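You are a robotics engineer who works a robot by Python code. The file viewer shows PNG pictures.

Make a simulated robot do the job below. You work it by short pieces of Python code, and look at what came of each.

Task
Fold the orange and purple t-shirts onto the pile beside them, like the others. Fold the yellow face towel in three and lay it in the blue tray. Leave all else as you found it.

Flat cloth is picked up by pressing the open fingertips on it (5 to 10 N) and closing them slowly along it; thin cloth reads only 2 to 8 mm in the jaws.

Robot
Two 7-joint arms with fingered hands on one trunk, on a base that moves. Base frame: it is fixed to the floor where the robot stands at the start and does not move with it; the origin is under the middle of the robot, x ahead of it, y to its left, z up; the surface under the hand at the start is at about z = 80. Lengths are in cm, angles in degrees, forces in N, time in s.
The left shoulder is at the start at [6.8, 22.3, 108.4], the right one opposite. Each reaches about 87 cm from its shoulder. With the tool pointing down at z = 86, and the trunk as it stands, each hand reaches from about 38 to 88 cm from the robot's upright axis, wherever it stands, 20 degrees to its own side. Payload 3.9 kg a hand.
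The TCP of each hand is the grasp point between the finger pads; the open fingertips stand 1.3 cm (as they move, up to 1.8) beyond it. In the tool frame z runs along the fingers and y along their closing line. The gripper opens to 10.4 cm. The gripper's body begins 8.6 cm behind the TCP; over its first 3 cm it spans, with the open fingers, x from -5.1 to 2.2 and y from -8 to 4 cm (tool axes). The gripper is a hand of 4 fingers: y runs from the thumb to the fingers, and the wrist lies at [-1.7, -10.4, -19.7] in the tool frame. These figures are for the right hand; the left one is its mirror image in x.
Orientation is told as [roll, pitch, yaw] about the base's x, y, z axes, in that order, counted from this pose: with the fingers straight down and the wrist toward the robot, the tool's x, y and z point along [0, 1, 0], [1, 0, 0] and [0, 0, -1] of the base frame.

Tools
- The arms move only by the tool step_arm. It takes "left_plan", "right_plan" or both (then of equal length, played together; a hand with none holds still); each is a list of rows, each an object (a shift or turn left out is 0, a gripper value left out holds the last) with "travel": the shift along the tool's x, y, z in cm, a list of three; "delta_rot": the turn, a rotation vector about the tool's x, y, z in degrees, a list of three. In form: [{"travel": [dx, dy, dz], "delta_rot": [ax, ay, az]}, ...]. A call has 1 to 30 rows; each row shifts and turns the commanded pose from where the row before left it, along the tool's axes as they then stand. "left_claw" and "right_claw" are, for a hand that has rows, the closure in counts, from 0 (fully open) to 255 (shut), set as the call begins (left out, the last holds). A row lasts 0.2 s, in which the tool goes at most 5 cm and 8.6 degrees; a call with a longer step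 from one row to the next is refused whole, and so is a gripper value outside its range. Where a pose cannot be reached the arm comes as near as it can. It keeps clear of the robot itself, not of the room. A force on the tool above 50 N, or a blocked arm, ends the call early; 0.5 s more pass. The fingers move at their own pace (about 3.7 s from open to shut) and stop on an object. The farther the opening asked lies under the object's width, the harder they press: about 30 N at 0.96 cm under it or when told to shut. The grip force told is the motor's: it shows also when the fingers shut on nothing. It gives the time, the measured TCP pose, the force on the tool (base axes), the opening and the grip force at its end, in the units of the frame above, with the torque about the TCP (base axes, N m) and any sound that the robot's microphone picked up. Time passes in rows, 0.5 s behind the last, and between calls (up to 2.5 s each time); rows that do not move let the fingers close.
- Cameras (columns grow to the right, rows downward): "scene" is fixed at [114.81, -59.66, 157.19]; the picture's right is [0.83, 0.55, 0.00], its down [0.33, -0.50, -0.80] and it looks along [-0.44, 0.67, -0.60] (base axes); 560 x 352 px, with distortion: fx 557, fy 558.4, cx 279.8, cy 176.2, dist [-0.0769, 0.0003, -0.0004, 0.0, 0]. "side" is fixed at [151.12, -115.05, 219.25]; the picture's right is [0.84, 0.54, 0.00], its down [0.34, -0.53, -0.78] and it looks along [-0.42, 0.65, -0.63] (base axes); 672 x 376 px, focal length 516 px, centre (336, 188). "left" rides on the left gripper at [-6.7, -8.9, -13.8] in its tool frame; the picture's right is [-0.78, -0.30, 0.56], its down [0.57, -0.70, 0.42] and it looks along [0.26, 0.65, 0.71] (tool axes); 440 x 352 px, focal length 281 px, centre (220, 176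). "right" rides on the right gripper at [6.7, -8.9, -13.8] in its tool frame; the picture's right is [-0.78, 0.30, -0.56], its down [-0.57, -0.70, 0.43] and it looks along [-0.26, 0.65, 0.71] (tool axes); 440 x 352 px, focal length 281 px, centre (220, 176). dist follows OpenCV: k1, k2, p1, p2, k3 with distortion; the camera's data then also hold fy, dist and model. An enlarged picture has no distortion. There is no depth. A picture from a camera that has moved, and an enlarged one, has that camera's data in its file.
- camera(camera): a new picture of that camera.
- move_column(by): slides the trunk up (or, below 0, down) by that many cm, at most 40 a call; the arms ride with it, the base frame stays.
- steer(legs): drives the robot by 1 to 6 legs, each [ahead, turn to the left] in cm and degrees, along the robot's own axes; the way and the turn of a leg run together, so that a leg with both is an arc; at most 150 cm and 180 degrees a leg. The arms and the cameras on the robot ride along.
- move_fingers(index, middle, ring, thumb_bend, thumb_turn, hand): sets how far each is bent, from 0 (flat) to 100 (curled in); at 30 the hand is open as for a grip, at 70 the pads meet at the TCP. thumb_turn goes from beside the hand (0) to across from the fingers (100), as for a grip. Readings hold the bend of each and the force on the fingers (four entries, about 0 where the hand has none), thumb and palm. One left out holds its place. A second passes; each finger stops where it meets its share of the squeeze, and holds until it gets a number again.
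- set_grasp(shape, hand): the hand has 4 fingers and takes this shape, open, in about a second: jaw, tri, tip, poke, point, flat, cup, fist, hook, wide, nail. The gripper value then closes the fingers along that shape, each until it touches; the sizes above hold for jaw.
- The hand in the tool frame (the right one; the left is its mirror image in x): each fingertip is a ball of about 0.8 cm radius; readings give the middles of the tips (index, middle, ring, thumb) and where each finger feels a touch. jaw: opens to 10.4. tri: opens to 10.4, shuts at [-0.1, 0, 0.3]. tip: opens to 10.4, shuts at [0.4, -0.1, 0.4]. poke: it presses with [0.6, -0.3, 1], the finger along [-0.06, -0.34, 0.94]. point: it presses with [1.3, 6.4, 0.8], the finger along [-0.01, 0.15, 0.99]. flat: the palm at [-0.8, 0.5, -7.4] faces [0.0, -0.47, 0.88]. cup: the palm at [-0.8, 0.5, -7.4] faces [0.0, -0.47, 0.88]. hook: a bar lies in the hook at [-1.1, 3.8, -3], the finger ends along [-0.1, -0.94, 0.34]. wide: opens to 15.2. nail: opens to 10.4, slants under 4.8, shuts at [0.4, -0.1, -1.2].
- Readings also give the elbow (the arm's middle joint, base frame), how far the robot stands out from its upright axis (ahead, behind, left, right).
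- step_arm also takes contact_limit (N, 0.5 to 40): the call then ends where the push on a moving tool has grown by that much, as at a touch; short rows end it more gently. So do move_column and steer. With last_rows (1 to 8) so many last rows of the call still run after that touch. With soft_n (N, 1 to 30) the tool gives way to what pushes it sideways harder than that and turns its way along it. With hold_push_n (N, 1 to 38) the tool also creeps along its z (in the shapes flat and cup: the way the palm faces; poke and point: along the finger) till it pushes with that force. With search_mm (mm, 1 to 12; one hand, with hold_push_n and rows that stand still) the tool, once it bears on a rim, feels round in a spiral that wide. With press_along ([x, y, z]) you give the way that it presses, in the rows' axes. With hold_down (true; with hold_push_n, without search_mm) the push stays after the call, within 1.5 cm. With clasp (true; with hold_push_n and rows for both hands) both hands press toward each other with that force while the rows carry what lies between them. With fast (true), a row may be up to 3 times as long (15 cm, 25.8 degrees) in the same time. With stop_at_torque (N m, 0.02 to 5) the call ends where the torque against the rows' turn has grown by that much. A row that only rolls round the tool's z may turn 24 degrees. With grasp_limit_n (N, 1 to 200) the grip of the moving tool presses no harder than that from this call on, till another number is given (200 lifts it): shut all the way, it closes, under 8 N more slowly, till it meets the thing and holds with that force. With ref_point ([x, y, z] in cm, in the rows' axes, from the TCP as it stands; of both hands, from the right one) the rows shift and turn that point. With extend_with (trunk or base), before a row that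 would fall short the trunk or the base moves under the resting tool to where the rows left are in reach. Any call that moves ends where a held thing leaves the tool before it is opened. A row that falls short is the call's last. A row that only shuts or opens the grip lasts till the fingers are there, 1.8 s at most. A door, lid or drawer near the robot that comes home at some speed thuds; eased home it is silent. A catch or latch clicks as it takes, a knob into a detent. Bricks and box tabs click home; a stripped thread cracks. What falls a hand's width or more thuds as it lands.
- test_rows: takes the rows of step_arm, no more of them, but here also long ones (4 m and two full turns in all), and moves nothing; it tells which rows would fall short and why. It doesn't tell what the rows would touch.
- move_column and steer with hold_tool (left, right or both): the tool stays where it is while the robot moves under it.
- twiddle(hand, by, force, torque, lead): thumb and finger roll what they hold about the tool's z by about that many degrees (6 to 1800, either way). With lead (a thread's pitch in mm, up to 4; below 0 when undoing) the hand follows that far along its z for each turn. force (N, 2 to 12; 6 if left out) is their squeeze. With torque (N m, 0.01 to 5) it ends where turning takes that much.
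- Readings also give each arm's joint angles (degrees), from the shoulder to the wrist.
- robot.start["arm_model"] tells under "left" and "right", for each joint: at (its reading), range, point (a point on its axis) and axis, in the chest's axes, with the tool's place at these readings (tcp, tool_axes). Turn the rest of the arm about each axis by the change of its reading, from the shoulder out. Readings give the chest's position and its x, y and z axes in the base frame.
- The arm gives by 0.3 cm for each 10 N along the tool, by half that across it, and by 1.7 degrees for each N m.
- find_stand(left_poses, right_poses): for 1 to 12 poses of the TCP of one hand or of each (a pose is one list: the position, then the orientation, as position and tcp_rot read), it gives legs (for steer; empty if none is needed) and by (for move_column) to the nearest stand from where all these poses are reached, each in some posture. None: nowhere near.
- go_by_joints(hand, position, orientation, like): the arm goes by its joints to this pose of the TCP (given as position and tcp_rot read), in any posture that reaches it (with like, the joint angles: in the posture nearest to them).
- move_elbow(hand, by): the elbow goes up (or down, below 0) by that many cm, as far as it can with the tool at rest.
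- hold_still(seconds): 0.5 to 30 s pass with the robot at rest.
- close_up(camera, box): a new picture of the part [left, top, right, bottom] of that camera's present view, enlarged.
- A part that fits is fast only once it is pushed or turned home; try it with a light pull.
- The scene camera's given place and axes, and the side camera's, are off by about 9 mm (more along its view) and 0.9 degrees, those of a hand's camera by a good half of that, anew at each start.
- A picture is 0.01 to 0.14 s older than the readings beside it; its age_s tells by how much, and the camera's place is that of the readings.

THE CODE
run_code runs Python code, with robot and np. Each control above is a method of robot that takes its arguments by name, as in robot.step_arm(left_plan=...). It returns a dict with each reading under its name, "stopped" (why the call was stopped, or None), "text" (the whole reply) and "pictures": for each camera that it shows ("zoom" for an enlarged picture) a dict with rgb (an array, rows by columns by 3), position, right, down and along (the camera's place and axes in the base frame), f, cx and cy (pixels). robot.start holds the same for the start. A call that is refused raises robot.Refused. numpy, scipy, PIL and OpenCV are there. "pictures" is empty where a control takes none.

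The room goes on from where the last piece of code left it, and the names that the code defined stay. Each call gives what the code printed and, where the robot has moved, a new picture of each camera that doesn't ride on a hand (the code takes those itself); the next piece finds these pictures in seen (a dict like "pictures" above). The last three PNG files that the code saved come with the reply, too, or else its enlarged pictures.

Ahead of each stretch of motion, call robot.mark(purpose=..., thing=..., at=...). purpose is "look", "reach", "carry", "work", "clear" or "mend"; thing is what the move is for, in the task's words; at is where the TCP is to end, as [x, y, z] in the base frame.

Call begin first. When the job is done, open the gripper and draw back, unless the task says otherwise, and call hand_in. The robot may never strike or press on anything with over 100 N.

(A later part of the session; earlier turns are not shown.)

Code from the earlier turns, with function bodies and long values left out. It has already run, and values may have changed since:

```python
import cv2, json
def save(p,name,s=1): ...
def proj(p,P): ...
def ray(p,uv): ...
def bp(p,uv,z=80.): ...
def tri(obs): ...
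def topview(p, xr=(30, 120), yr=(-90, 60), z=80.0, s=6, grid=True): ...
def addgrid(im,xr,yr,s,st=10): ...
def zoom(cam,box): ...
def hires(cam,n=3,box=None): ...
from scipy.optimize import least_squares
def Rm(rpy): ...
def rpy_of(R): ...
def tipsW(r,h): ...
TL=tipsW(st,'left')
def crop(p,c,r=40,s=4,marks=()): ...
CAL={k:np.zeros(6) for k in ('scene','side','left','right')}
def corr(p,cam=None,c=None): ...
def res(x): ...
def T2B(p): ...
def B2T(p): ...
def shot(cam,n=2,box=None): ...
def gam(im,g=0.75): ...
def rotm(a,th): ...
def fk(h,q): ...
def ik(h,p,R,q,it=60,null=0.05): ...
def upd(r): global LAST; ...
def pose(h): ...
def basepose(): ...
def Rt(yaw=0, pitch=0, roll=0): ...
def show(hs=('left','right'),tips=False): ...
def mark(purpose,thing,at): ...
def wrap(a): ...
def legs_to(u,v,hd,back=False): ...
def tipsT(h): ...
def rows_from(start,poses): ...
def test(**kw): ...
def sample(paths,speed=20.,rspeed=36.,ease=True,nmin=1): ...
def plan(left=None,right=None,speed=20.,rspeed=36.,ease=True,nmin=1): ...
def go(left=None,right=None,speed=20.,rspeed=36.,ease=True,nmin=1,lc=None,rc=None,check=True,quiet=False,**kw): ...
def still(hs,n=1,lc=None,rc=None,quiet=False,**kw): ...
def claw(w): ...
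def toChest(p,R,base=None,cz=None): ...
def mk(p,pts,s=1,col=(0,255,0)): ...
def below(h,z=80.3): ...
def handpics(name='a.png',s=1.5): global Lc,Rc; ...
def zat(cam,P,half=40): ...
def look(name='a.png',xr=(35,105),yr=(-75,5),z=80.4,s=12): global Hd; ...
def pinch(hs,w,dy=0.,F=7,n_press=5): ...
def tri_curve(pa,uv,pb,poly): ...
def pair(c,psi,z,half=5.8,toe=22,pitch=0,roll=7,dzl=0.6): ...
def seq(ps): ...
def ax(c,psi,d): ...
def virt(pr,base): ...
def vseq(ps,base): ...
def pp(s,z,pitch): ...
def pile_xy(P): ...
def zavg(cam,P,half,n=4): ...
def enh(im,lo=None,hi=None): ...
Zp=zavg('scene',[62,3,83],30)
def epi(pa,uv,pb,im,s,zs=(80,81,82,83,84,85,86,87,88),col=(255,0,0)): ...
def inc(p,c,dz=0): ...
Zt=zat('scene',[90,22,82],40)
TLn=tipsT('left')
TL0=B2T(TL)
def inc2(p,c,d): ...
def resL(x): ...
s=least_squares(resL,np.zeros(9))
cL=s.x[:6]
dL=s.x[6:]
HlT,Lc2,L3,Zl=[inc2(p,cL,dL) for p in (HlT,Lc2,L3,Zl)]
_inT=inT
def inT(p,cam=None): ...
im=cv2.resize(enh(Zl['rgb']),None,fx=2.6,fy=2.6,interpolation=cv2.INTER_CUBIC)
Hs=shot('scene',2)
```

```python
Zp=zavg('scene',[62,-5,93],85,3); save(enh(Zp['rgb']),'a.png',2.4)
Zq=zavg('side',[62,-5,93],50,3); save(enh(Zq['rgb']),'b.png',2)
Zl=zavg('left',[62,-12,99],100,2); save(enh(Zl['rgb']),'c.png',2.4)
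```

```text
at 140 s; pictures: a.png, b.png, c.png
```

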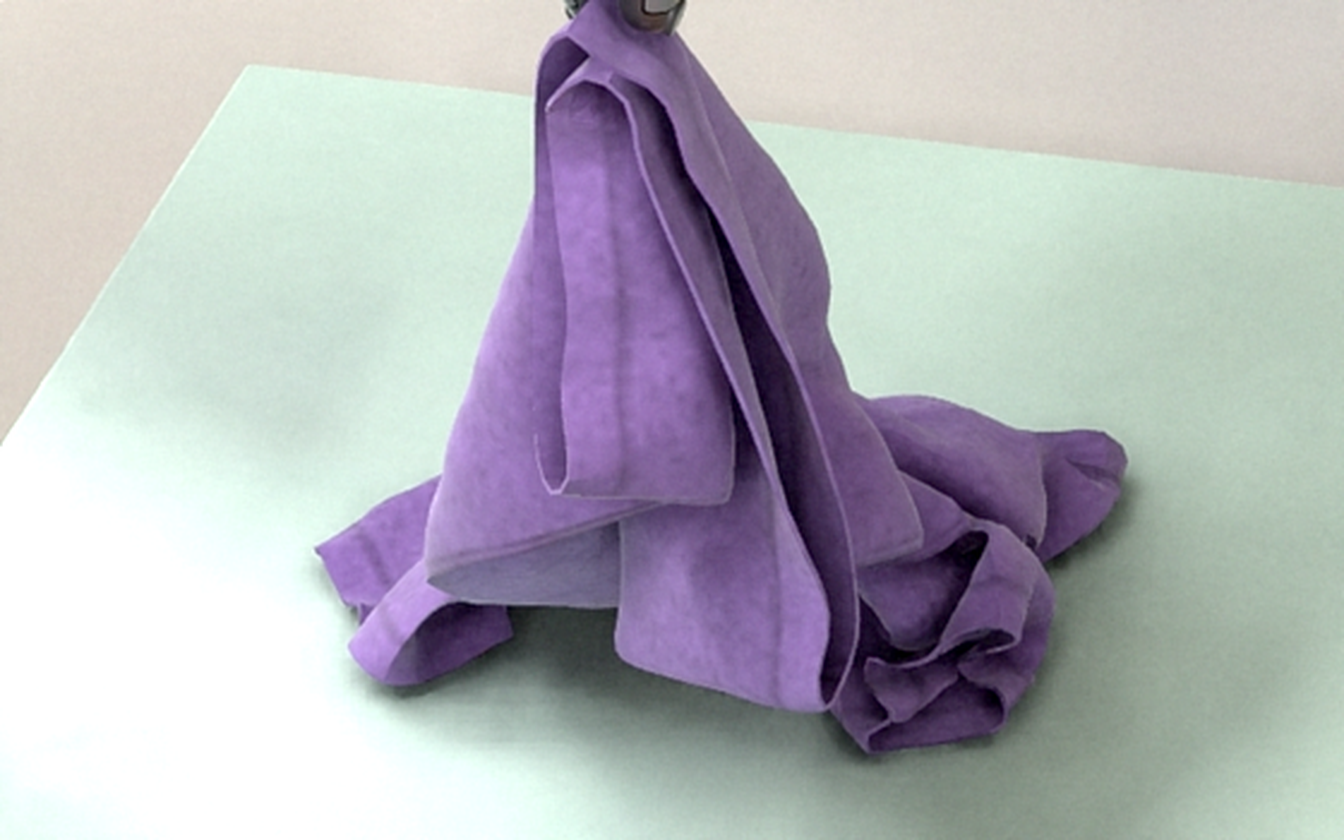

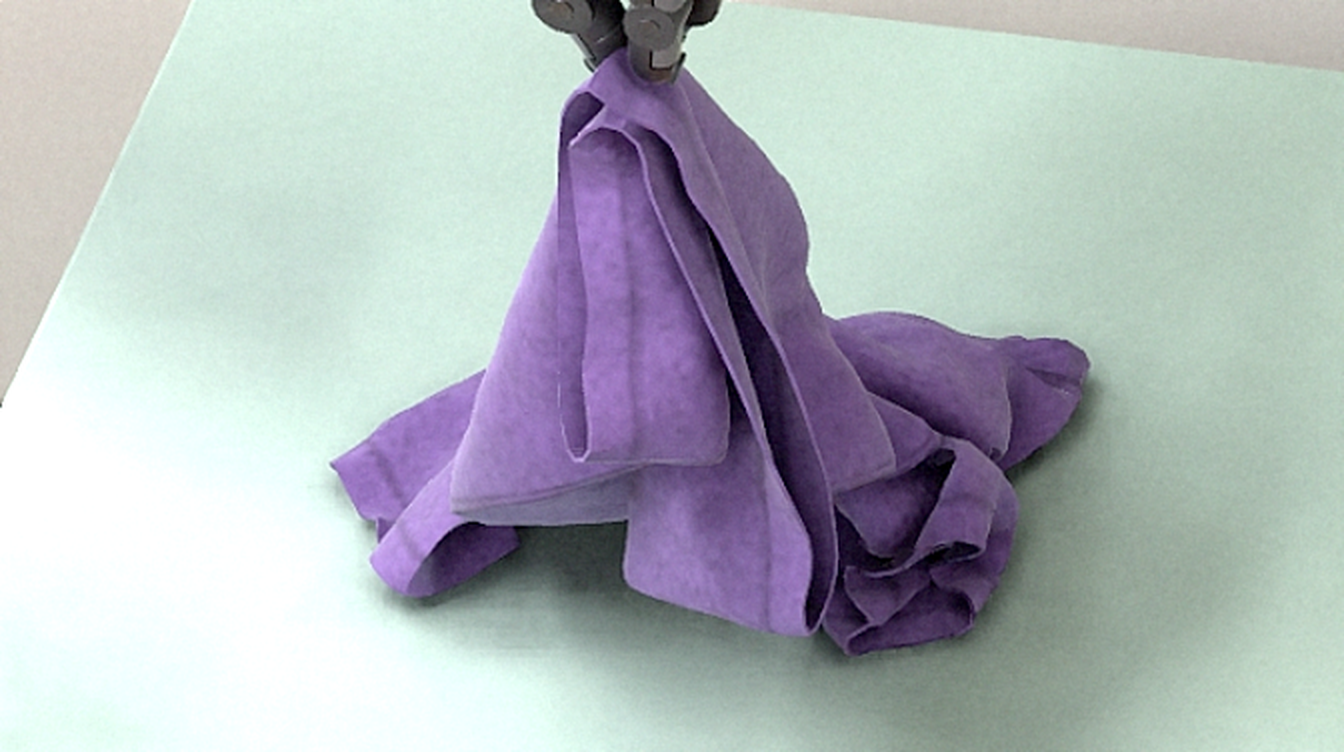

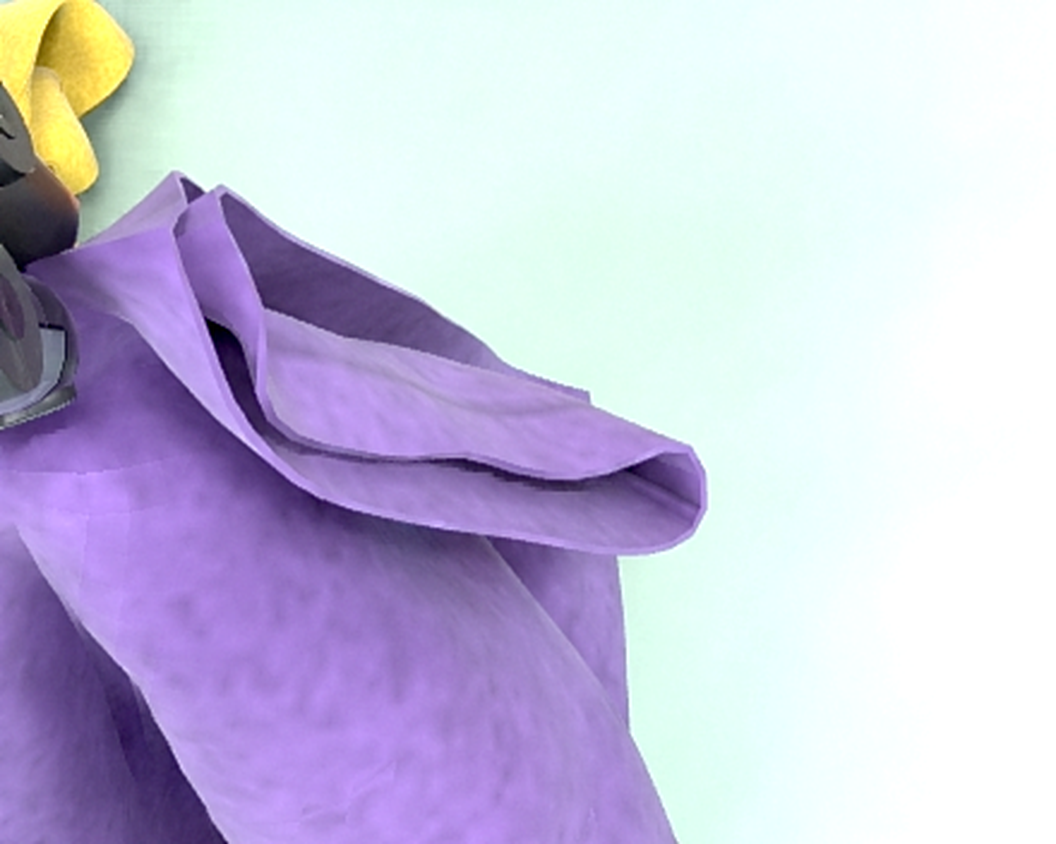

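```python
S=lambda *a:(Zp,np.array(a)/2.4); Q=lambda *a:(Zq,np.array(a)/2.); Lz=lambda *a:(Zl,np.array(a)/2.4)
print('short corner',tri([S(555,491),Q(580,460),Lz(695,452)]))
print('long corner',tri([S(825,708),Q(808,634),Lz(590,395)]),tri([S(825,708),Q(808,634)]))
print('long seam knee',tri([S(620,655),Q(626,580)]))
print('short seam knee',tri([S(728,501),Q(724,462)]))
print('long hem inner',tri([S(775,470),Q(770,450)]))
print('cuff near',tri([S(315,548),Q(330,463)]),'cuff far',tri([S(870,752),Q(852,655)]))
print('hem top',tri([S(547,110),Q(570,148),Lz(265,310)]))
```

```text
short corner (array([ 61.37, -13.81,  96.7 ]), [0.14173017620691541, 0.1373844861799687, 0.2744292439988814])
long corner (array([ 67.55, -12.05,  89.74]), [0.01447273906425256, 0.05303911778040859, 0.04117752959535296]) (array([ 67.73, -13.02,  90.51]), [0.01944068063318226, 0.019440680633191633])
long seam knee (array([61.12, -7.68, 87.17]), [0.022959036957180098, 0.022959036957192702])
short seam knee (array([ 65.07, -11.99,  95.66]), [0.009670604568809615, 0.009670604568803087])
long hem inner (array([ 67.25, -16.39,  99.84]), [0.056208321187343514, 0.056208321187346005])
cuff near (array([48.73,  4.01, 80.61]), [0.027055939920727887, 0.027055939920727978]) cuff far (array([67.11, -3.16, 81.46]), [0.03494824767649507, 0.03494824767652074])
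hem top (array([ 60.65, -11.07, 105.58]), [0.11363180835620423, 0.13875949176000937, 0.25159661588361115])
at 140 s; pictures: none, as the robot has not moved
```

```python
mark('work','purple t-shirt',[63,-24,129])
go(left=[([63,-15,121],Rt(-22,-26)),([63,-24,129],Rt(-50,-35))],right=[([60,-52,106],Rt(15,-5,28)),([61,-50,113],Rt(5,-5,55))],speed=14,rc=claw(5))
Zp=zavg('scene',[63,-27,106],150,2); save(enh(Zp['rgb']),'a.png',2.4)
Zq=zavg('side',[63,-27,106],85,2); save(enh(Zq['rgb']),'b.png',2)
Rc=shot('right',2); Lc=shot('left',2); save(np.hstack([enh(Lc['rgb']),enh(Rc['rgb'])]),'c.png',.8)
```

```text
t 142.6 stopped None base [  5.2 -36.9  -0.2] chest z 116.47
  left [ 63.05 -24.06 128.96] rpy [  0.2 -34.7 -50.1] F [-0.3  1.5 -1.6] w 0.0 g 29.6 ff [0.0, 0.1, 0.0, 0.0, 0.0, 0.0] q [ 54.  42.   4. 115.  76. -82.   6.] elb [ 37.   1. 108.]
  right [ 61.1  -50.07 112.95] rpy [55.1 -4.8  5.2] F [ 1.6  1.5 -1.5] w 4.91 g 0.0 ff [0.1, 0.0, 0.0, 0.0, 0.0, 0.0] q [ 25.  38.   4. 125.  72. -75.  54.] elb [ 27. -76.  98.]
at 145 s; pictures: scene, side, a.png, b.png, c.png
```

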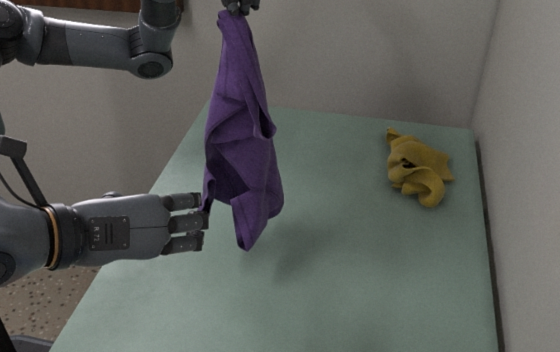

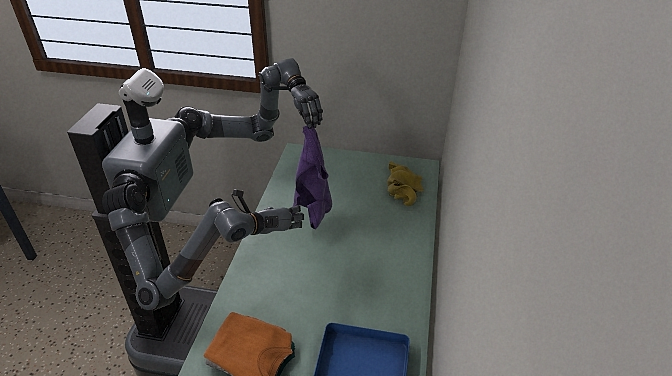

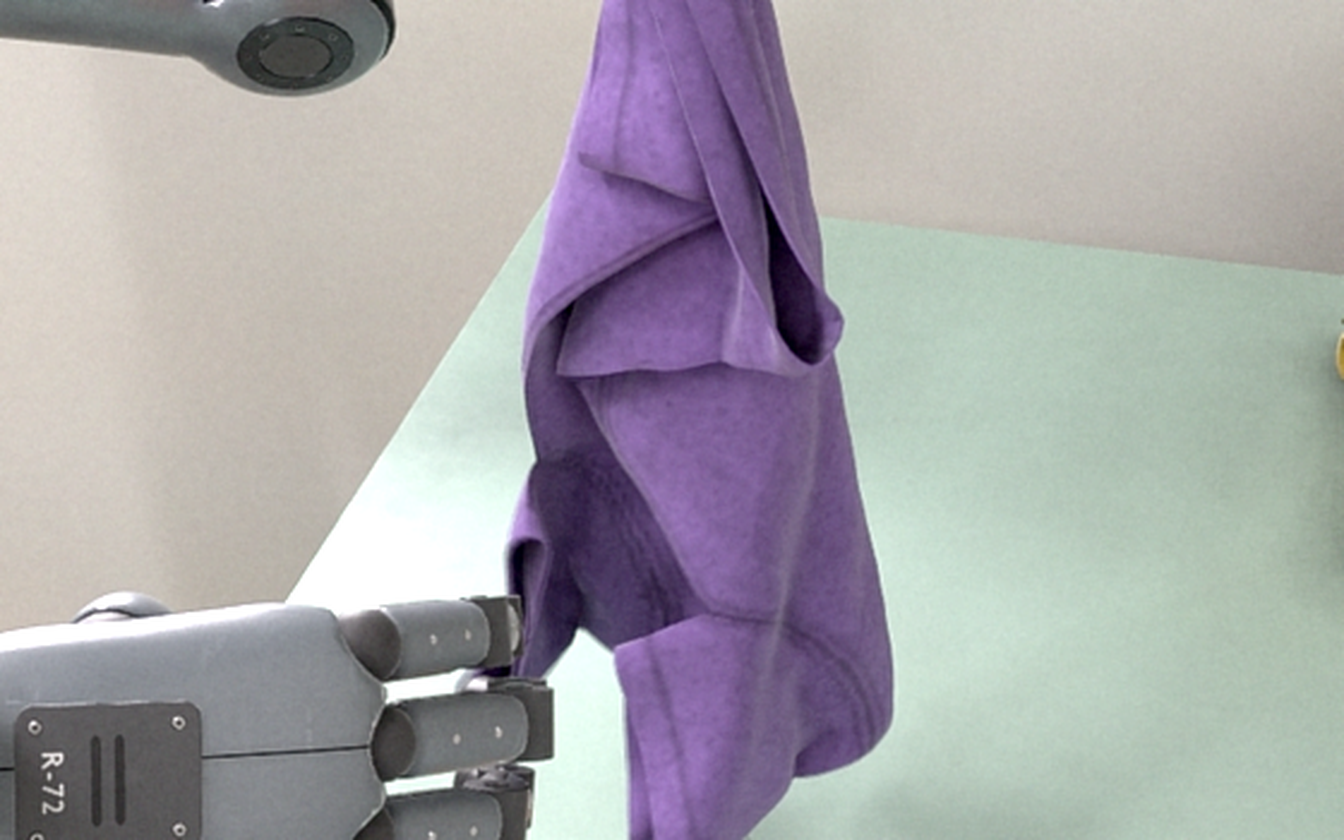

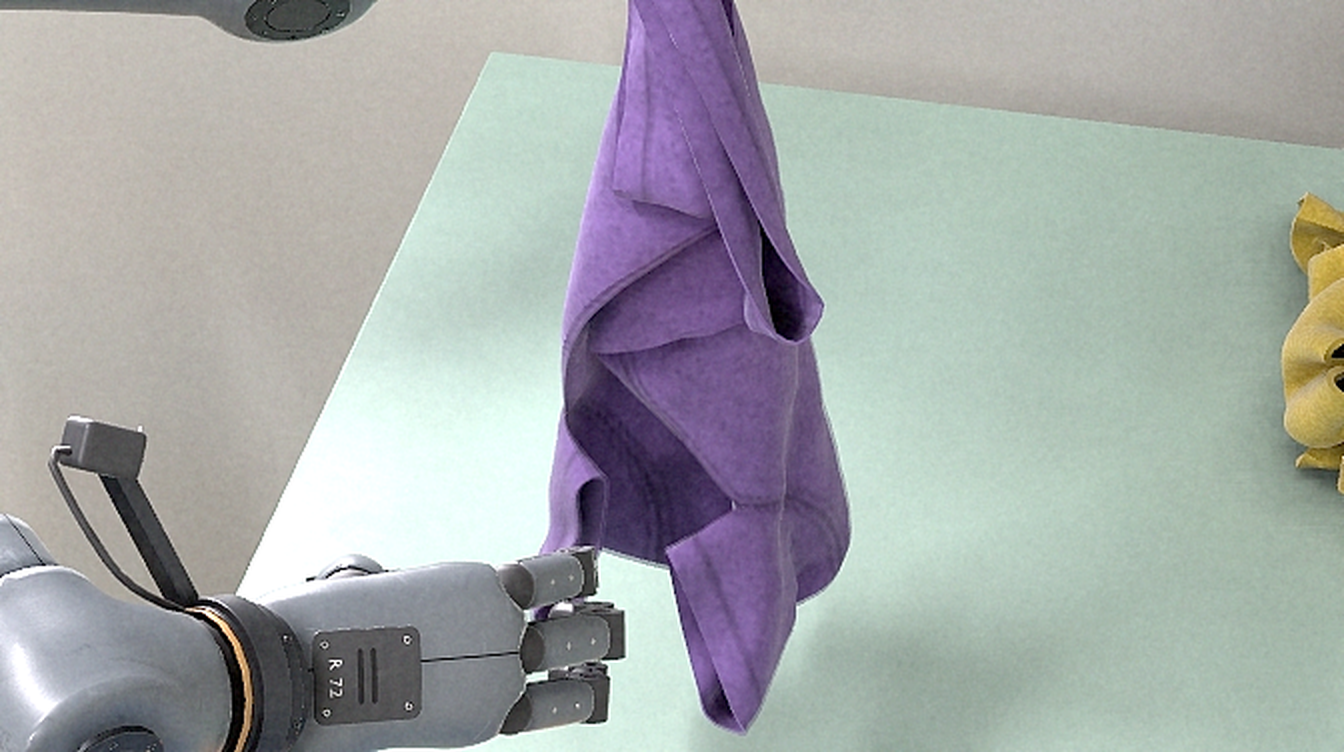

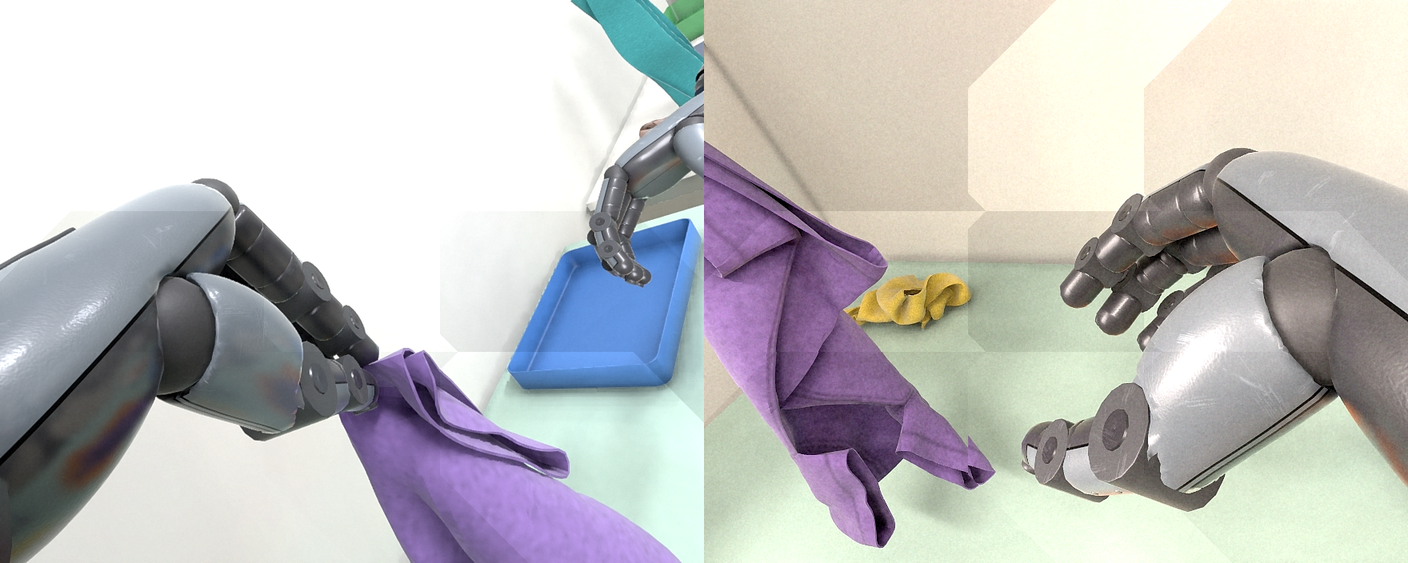

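```python
print(tri([S(812,365),Q(797,342),(Rc,(222,342))]))
X=tri([S(812,365),Q(797,342),(Rc,(222,342))])[0]
Zr=zavg('right',X+[-1,2,0],55,2); save(enh(Zr['rgb']),'a.png',2.4)
Zp=zavg('scene',X+[-2,0,2],55,2); save(enh(Zp['rgb']),'b.png',2.4)
```

```text
(array([ 68.86, -29.16, 110.37]), [0.3515293414797938, 0.27530709254954305, 0.29498299164082487])
at 149 s; pictures: a.png, b.png
```

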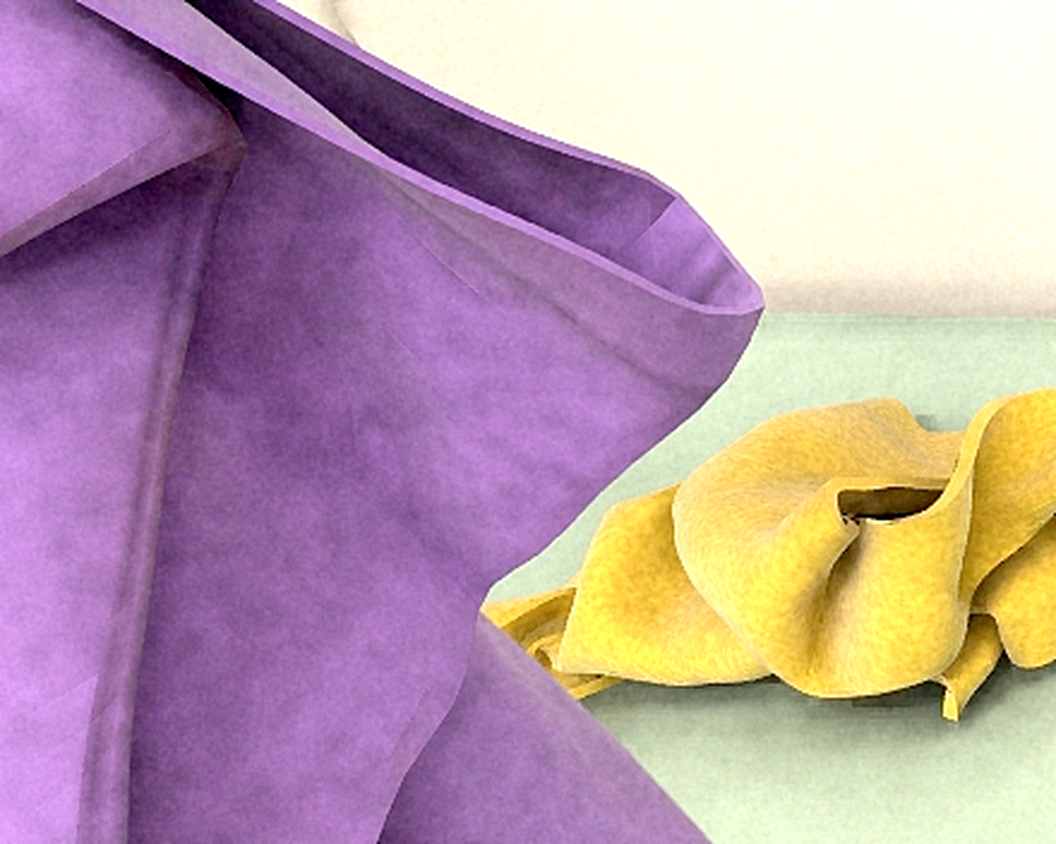

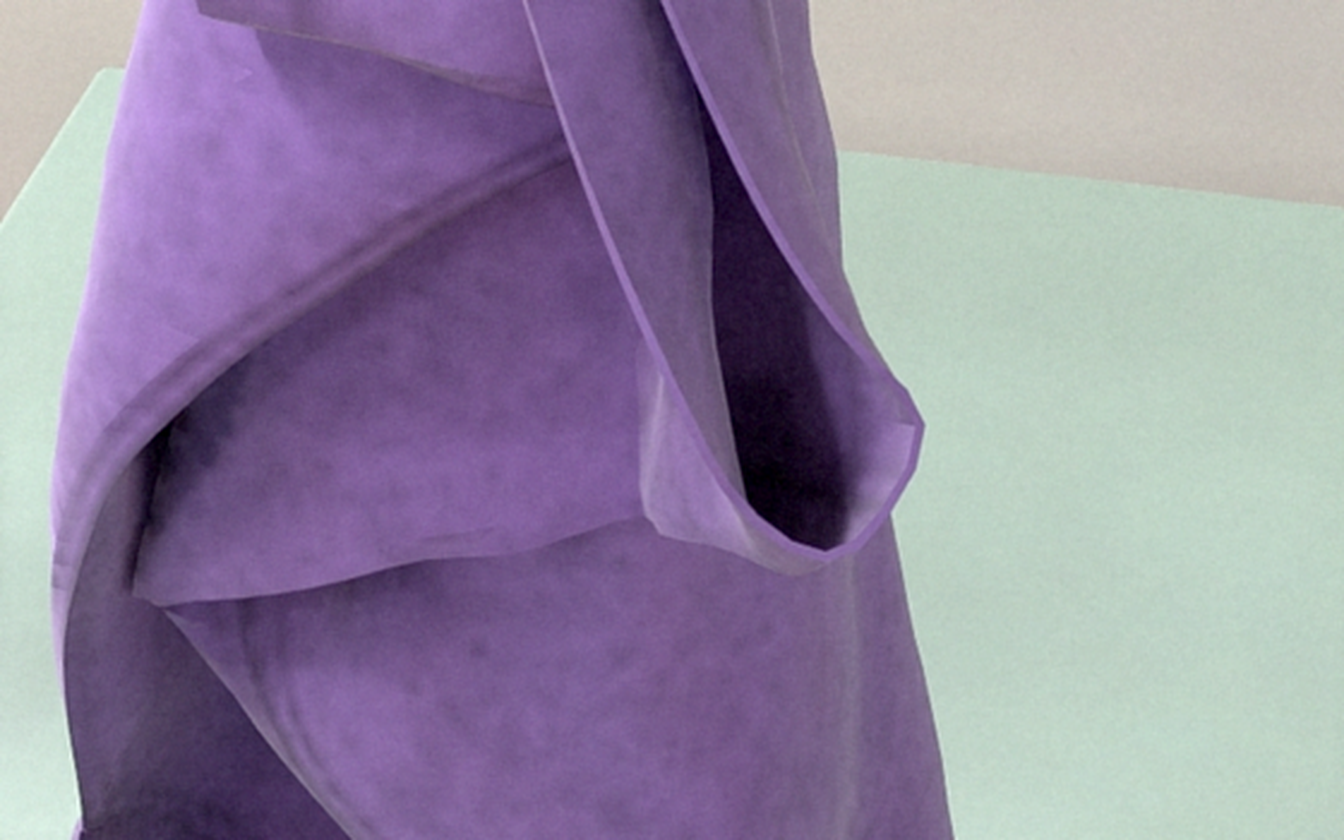

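```python
Rz=lambda *a:(Zr,np.array(a)/2.4)
print('bottom',tri([S(830,550),Rz(762,305)])); print('kink',tri([S(920,425),Rz(678,200)]))
inn=np.array([(100,15),(250,100),(395,168),(550,240),(690,305),(762,308)])/2.4; out=np.array([(270,5),(400,70),(520,135),(645,175),(678,200),(762,300)])/2.4
for uv in [(750,505),(650,340),(560,110)]: print('inner',tri_curve(Zp,np.array(uv)/2.4,Zr,inn))
for uv in [(905,390),(800,270),(700,80)]: print('outer',tri_curve(Zp,np.array(uv)/2.4,Zr,out))
low=np.array([(762,308),(725,385),(600,490),(490,590),(465,690),(400,780)])/2.4
for uv in [(780,572),(660,530),(430,560)]: print('seam',tri_curve(Zp,np.array(uv)/2.4,Zr,low))
```

```text
bottom (array([ 69.21, -30.75, 111.5 ]), [0.28444402154879733, 0.28444402154878634])
kink (array([ 70.  , -29.23, 112.48]), [0.25455924097270266, 0.25455924097268096])
inner (array([ 68.2, -30.7, 112.3]), 0.0, array([271., 119.]))
inner (array([ 67. , -30.6, 114.4]), 0.02, array([197.,  85.]))
inner (array([ 65.8, -29.9, 117. ]), 0.01, array([82., 29.]))
outer (array([ 69.7, -28.9, 113.1]), 0.02, array([250.,  67.]))
outer (array([ 68.5, -29.2, 114.7]), 0.01, array([195.,  45.]))
outer (array([ 67.3, -29. , 116.9]), 0.11, array([112.,   2.]))
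seam (array([ 67.8, -27.3, 109.1]), 0.0, array([243., 210.]))
seam (array([ 66.1, -27.1, 109.2]), 0.15, array([204., 246.]))
seam (array([ 64.3, -31.1, 111.2]), 0.04, array([204., 246.]))
at 149 s; pictures: none, as the robot has not moved
```

```python
Rg=Rt(32,0,55); G=np.array([67.9,-29.0,112.5])
mark('reach','purple t-shirt',G)
go(right=[(G-7*Rg[:,2],Rg),(G,Rg)],speed=10)
Rc=shot('right',2); Zp=zat('scene',G,90); save(np.hstack([enh(Rc['rgb']),cv2.resize(enh(Zp['rgb']),None,fx=2,fy=2)]),'a.png',.75)
```

```text
t 152.2 stopped None base [  5.2 -36.9  -0.2] chest z 116.48
  right [ 67.83 -29.   112.56] rpy [55.   0.  31.9] F [ 1.4  2.1 -0.5] w 4.91 g 0.1 ff [0.0, 0.1, 0.1, 0.0, 0.0, 0.1] q [ 59.  20. -18.  84.  81. -75.  36.] elb [ 40. -63. 106.]
Traceback (most recent call last):
  File "code55", line 5, in <module>
    Rc=shot('right',2); Zp=zat('scene',G,90); save(np.hstack([enh(Rc['rgb']),cv2.resize(enh(Zp['rgb']),None,fx=2,fy=2)]),'a.png',.75)
                                                   ~~~~~~~~~^^^^^^^^^^^^^^^^^^^^^^^^^^^^^^^^^^^^^^^^^^^^^^^^^^^^^^^^^^^^
ValueError: all the input array dimensions except for the concatenation axis must match exactly, but along dimension 0, the array at index 0 has size 704 and the array at index 1 has size 700
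at 152 s; pictures: scene, side, 725_zoom.png, 726_zoom.png, 727_zoom.png
```

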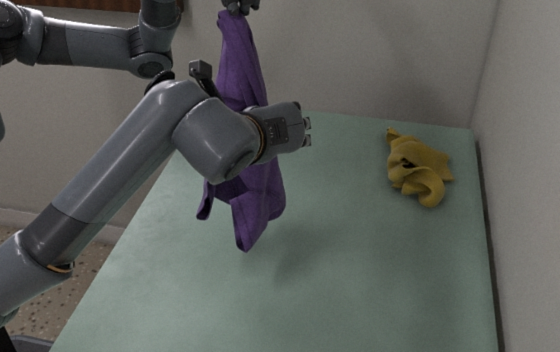

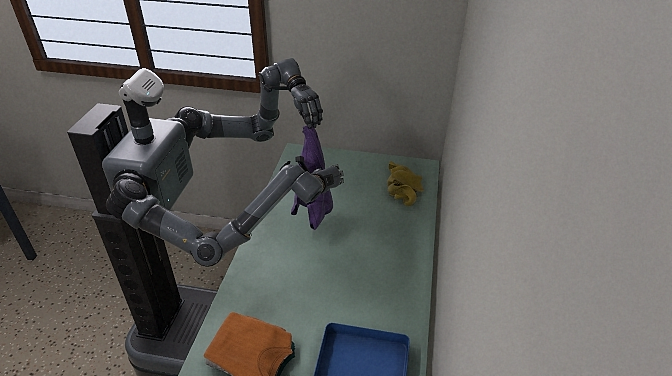

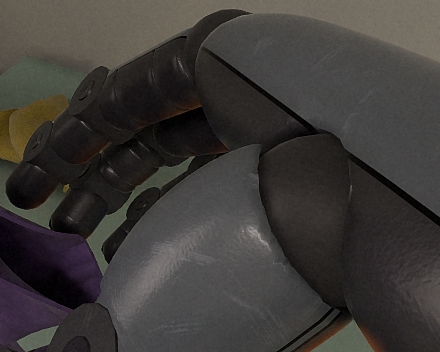

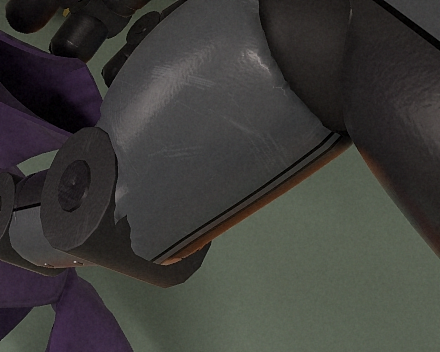

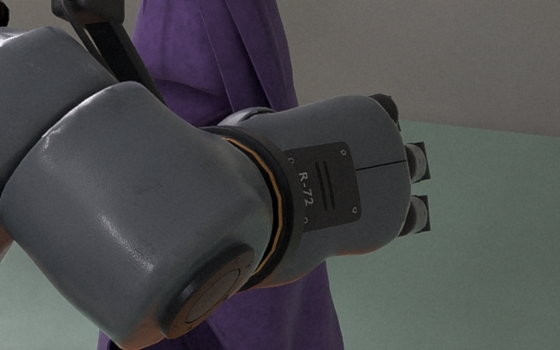

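```python
def side_by(*ims,h=600):
    return np.hstack([cv2.resize(np.asarray(i,np.uint8),(int(i.shape[1]*h/i.shape[0]),h),interpolation=cv2.INTER_CUBIC) for i in ims])
save(gam(Rc['rgb'],.55),'a.png',1.3)
```

```text
at 152 s; pictures: a.png
```

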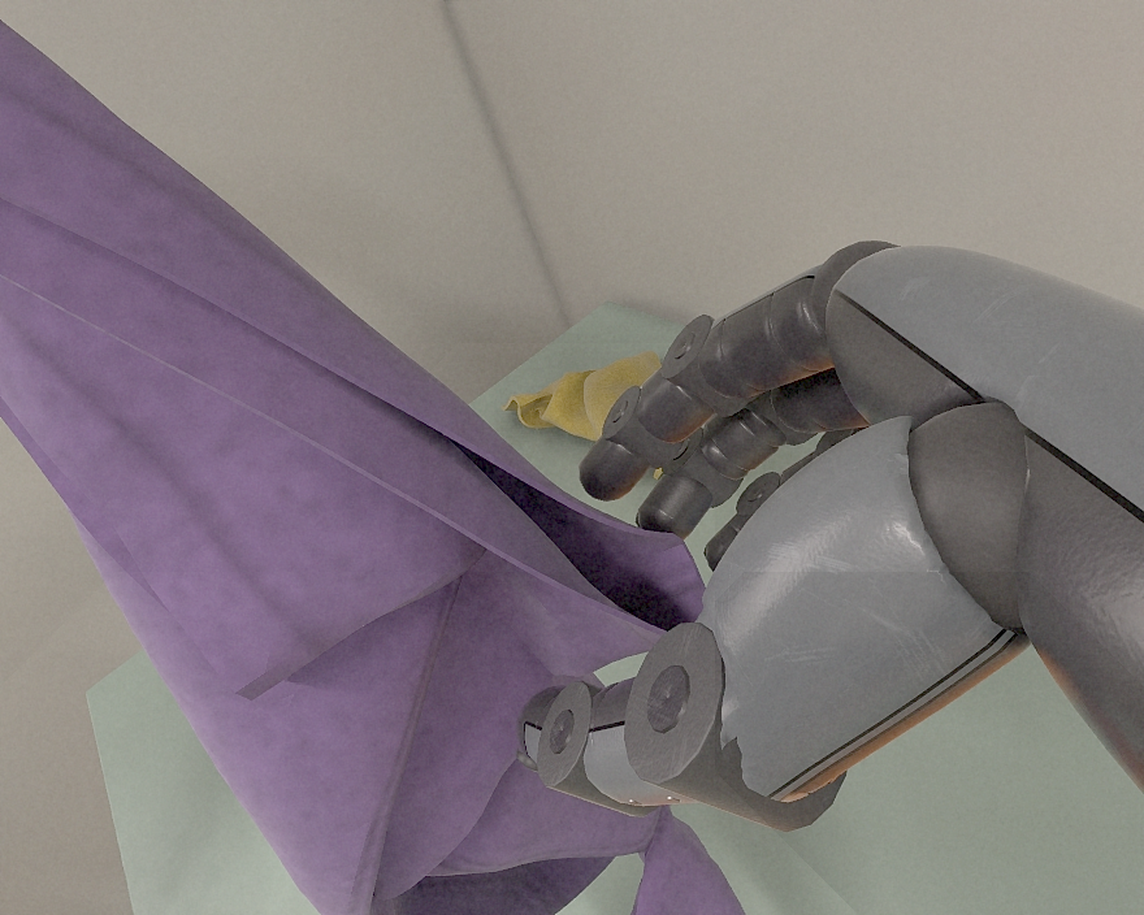

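```python
still(('right',),n=1,rc=255)
mark('work','purple t-shirt',[64,-42,129])
go(left=[([63.5,-23.5,129],Rt(-30,-30,-18)),([64,-23,129],Rt(-10,-25,-38))],right=[([67,-37.5,119],Rt(24,-10,38)),([64,-41.5,128.5],Rt(12,-25,15))],speed=12)
Zp=shot('scene',2); save(gam(Zp['rgb'],.55),'a.png')
Zq=zat('side',[63,-30,106],100); save(gam(Zq['rgb'],.55),'b.png',2)
Rc=shot('right',1); Lc=shot('left',1); save(side_by(gam(Lc['rgb'],.55),gam(Rc['rgb'],.55),h=540),'c.png')
```

```text
t 155.0 stopped None base [  5.2 -36.9  -0.2] chest z 116.48
  right [ 67.85 -28.98 112.55] rpy [55.   0.  31.9] F [1.4 2.1 0.1] w 0.0 g 29.9 ff [0.0, 0.1, 0.0, 0.0, 0.0, 0.0] q [ 59.  20. -18.  84.  81. -75.  36.] elb [ 40. -63. 106.]
     tips [[0.71, 0.24, 0.37], [-1.15, 0.22, 0.5], [-2.95, 0.01, 0.0], [-0.08, -0.94, 0.25]] [71.0, 71.0, 72.0, 70.0, 100.0]
t 157.5 stopped None base [  5.2 -36.9  -0.2] chest z 116.47
  left [ 64.02 -23.02 129.02] rpy [-38.1 -24.8 -10.1] F [-0.  -0.6 -0.2] w 0.0 g 29.9 ff [0.0, 0.1, 0.1, 0.1, 0.1, 0.0] q [ 50.  40.   5. 116.  66. -83.  44.] elb [ 36.   0. 107.]
  right [ 64.08 -41.48 128.42] rpy [ 15.1 -25.2  11.8] F [ 0.7  2.7 -1.7] w 0.0 g 30.3 ff [0.0, 0.1, 0.0, 0.0, 0.0, 0.1] q [ 67.  43. -21. 118.  49. -88.  54.] elb [ 40. -72. 114.]
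at 160 s; pictures: scene, side, a.png, b.png, c.png
```

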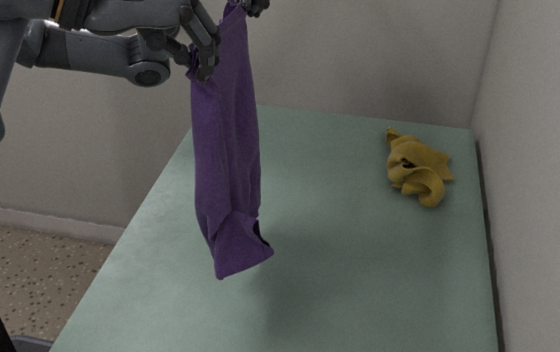

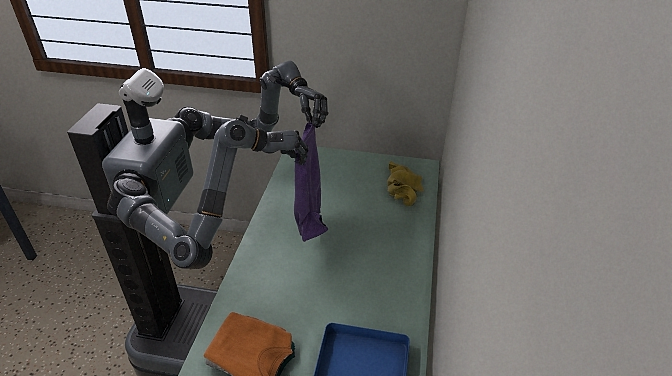

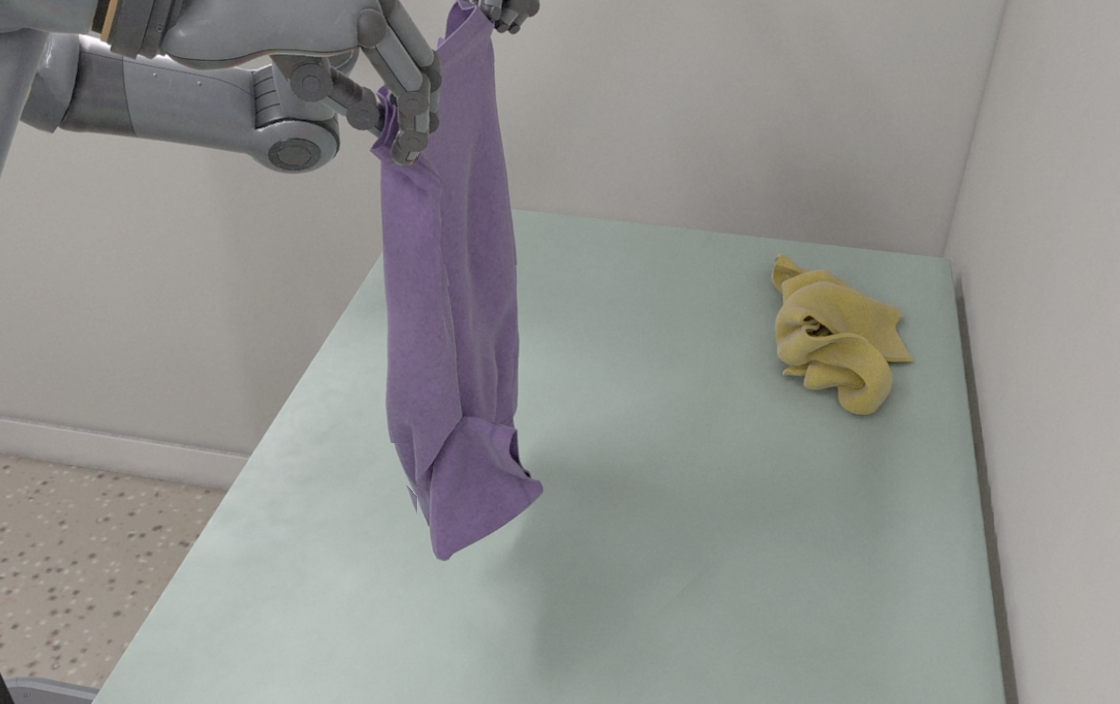

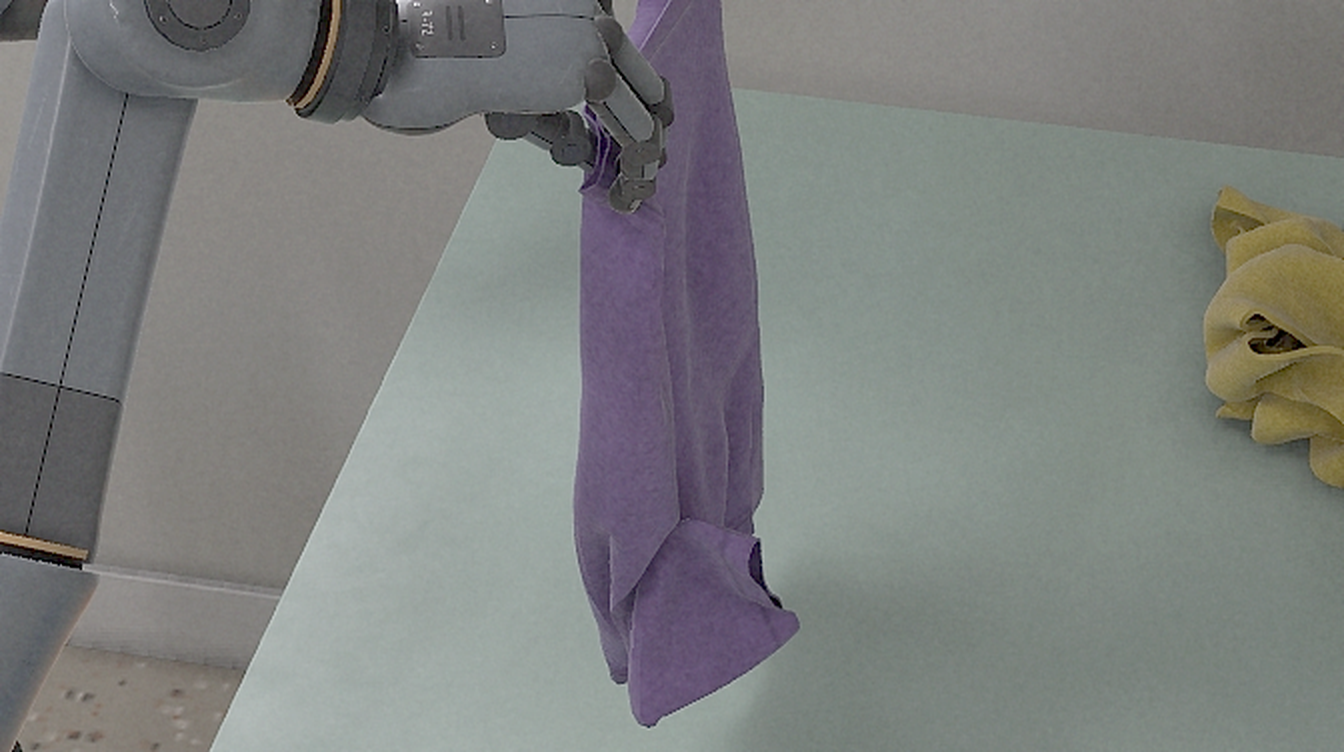

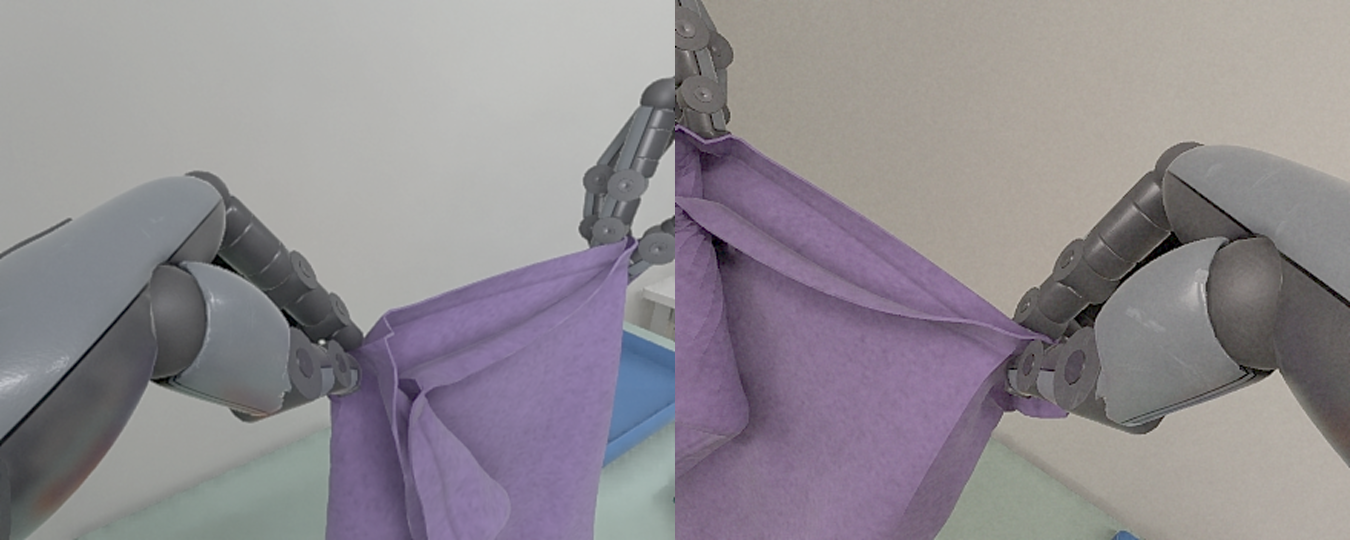

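```python
mark('clear','purple t-shirt',[58,-20,104])
go(left=[([64,-27.5,120],Rt(-10,-18,-45))],right=[([65,-40,131],Rt(12,-28,10))],speed=12,quiet=True)
pl,Rl=pose('left')
go(left=[(pl+[-.5,1,0],Rl)],nmin=4,ease=False,lc=claw(5),quiet=True)
mark('reach','purple t-shirt',[62,-34,99])
go(left=[([60,-19,115],Rt(-10,-10,-50)),([58,-19,103],Rt(-10,0,-55))],speed=14)
upd(robot.hold_still(seconds=1.0))
Zp=shot('scene',2); save(gam(Zp['rgb'],.55),'a.png')
Zq=zat('side',[63,-38,103],100); save(gam(Zq['rgb'],.55),'b.png',2)
Rc=shot('right',1); Lc=shot('left',2); save(side_by(gam(Lc['rgb'],.55),gam(Rc['rgb'],.55),h=704),'c.png')
```

```text
t 164.9 stopped None base [  5.2 -36.9  -0.2] chest z 116.43
  left [ 57.98 -19.01 102.97] rpy [-55.1   0.3  -9.7] F [0.9 2.7 1.3] w 4.99 g 0.1 ff [0.0, 0.0, 0.0, 0.1, 0.1, 0.0] q [ 12.  29.  12. 123.  76. -83.  38.] elb [22. -0. 93.]
at 166 s; pictures: scene, side, a.png, b.png, c.png
```

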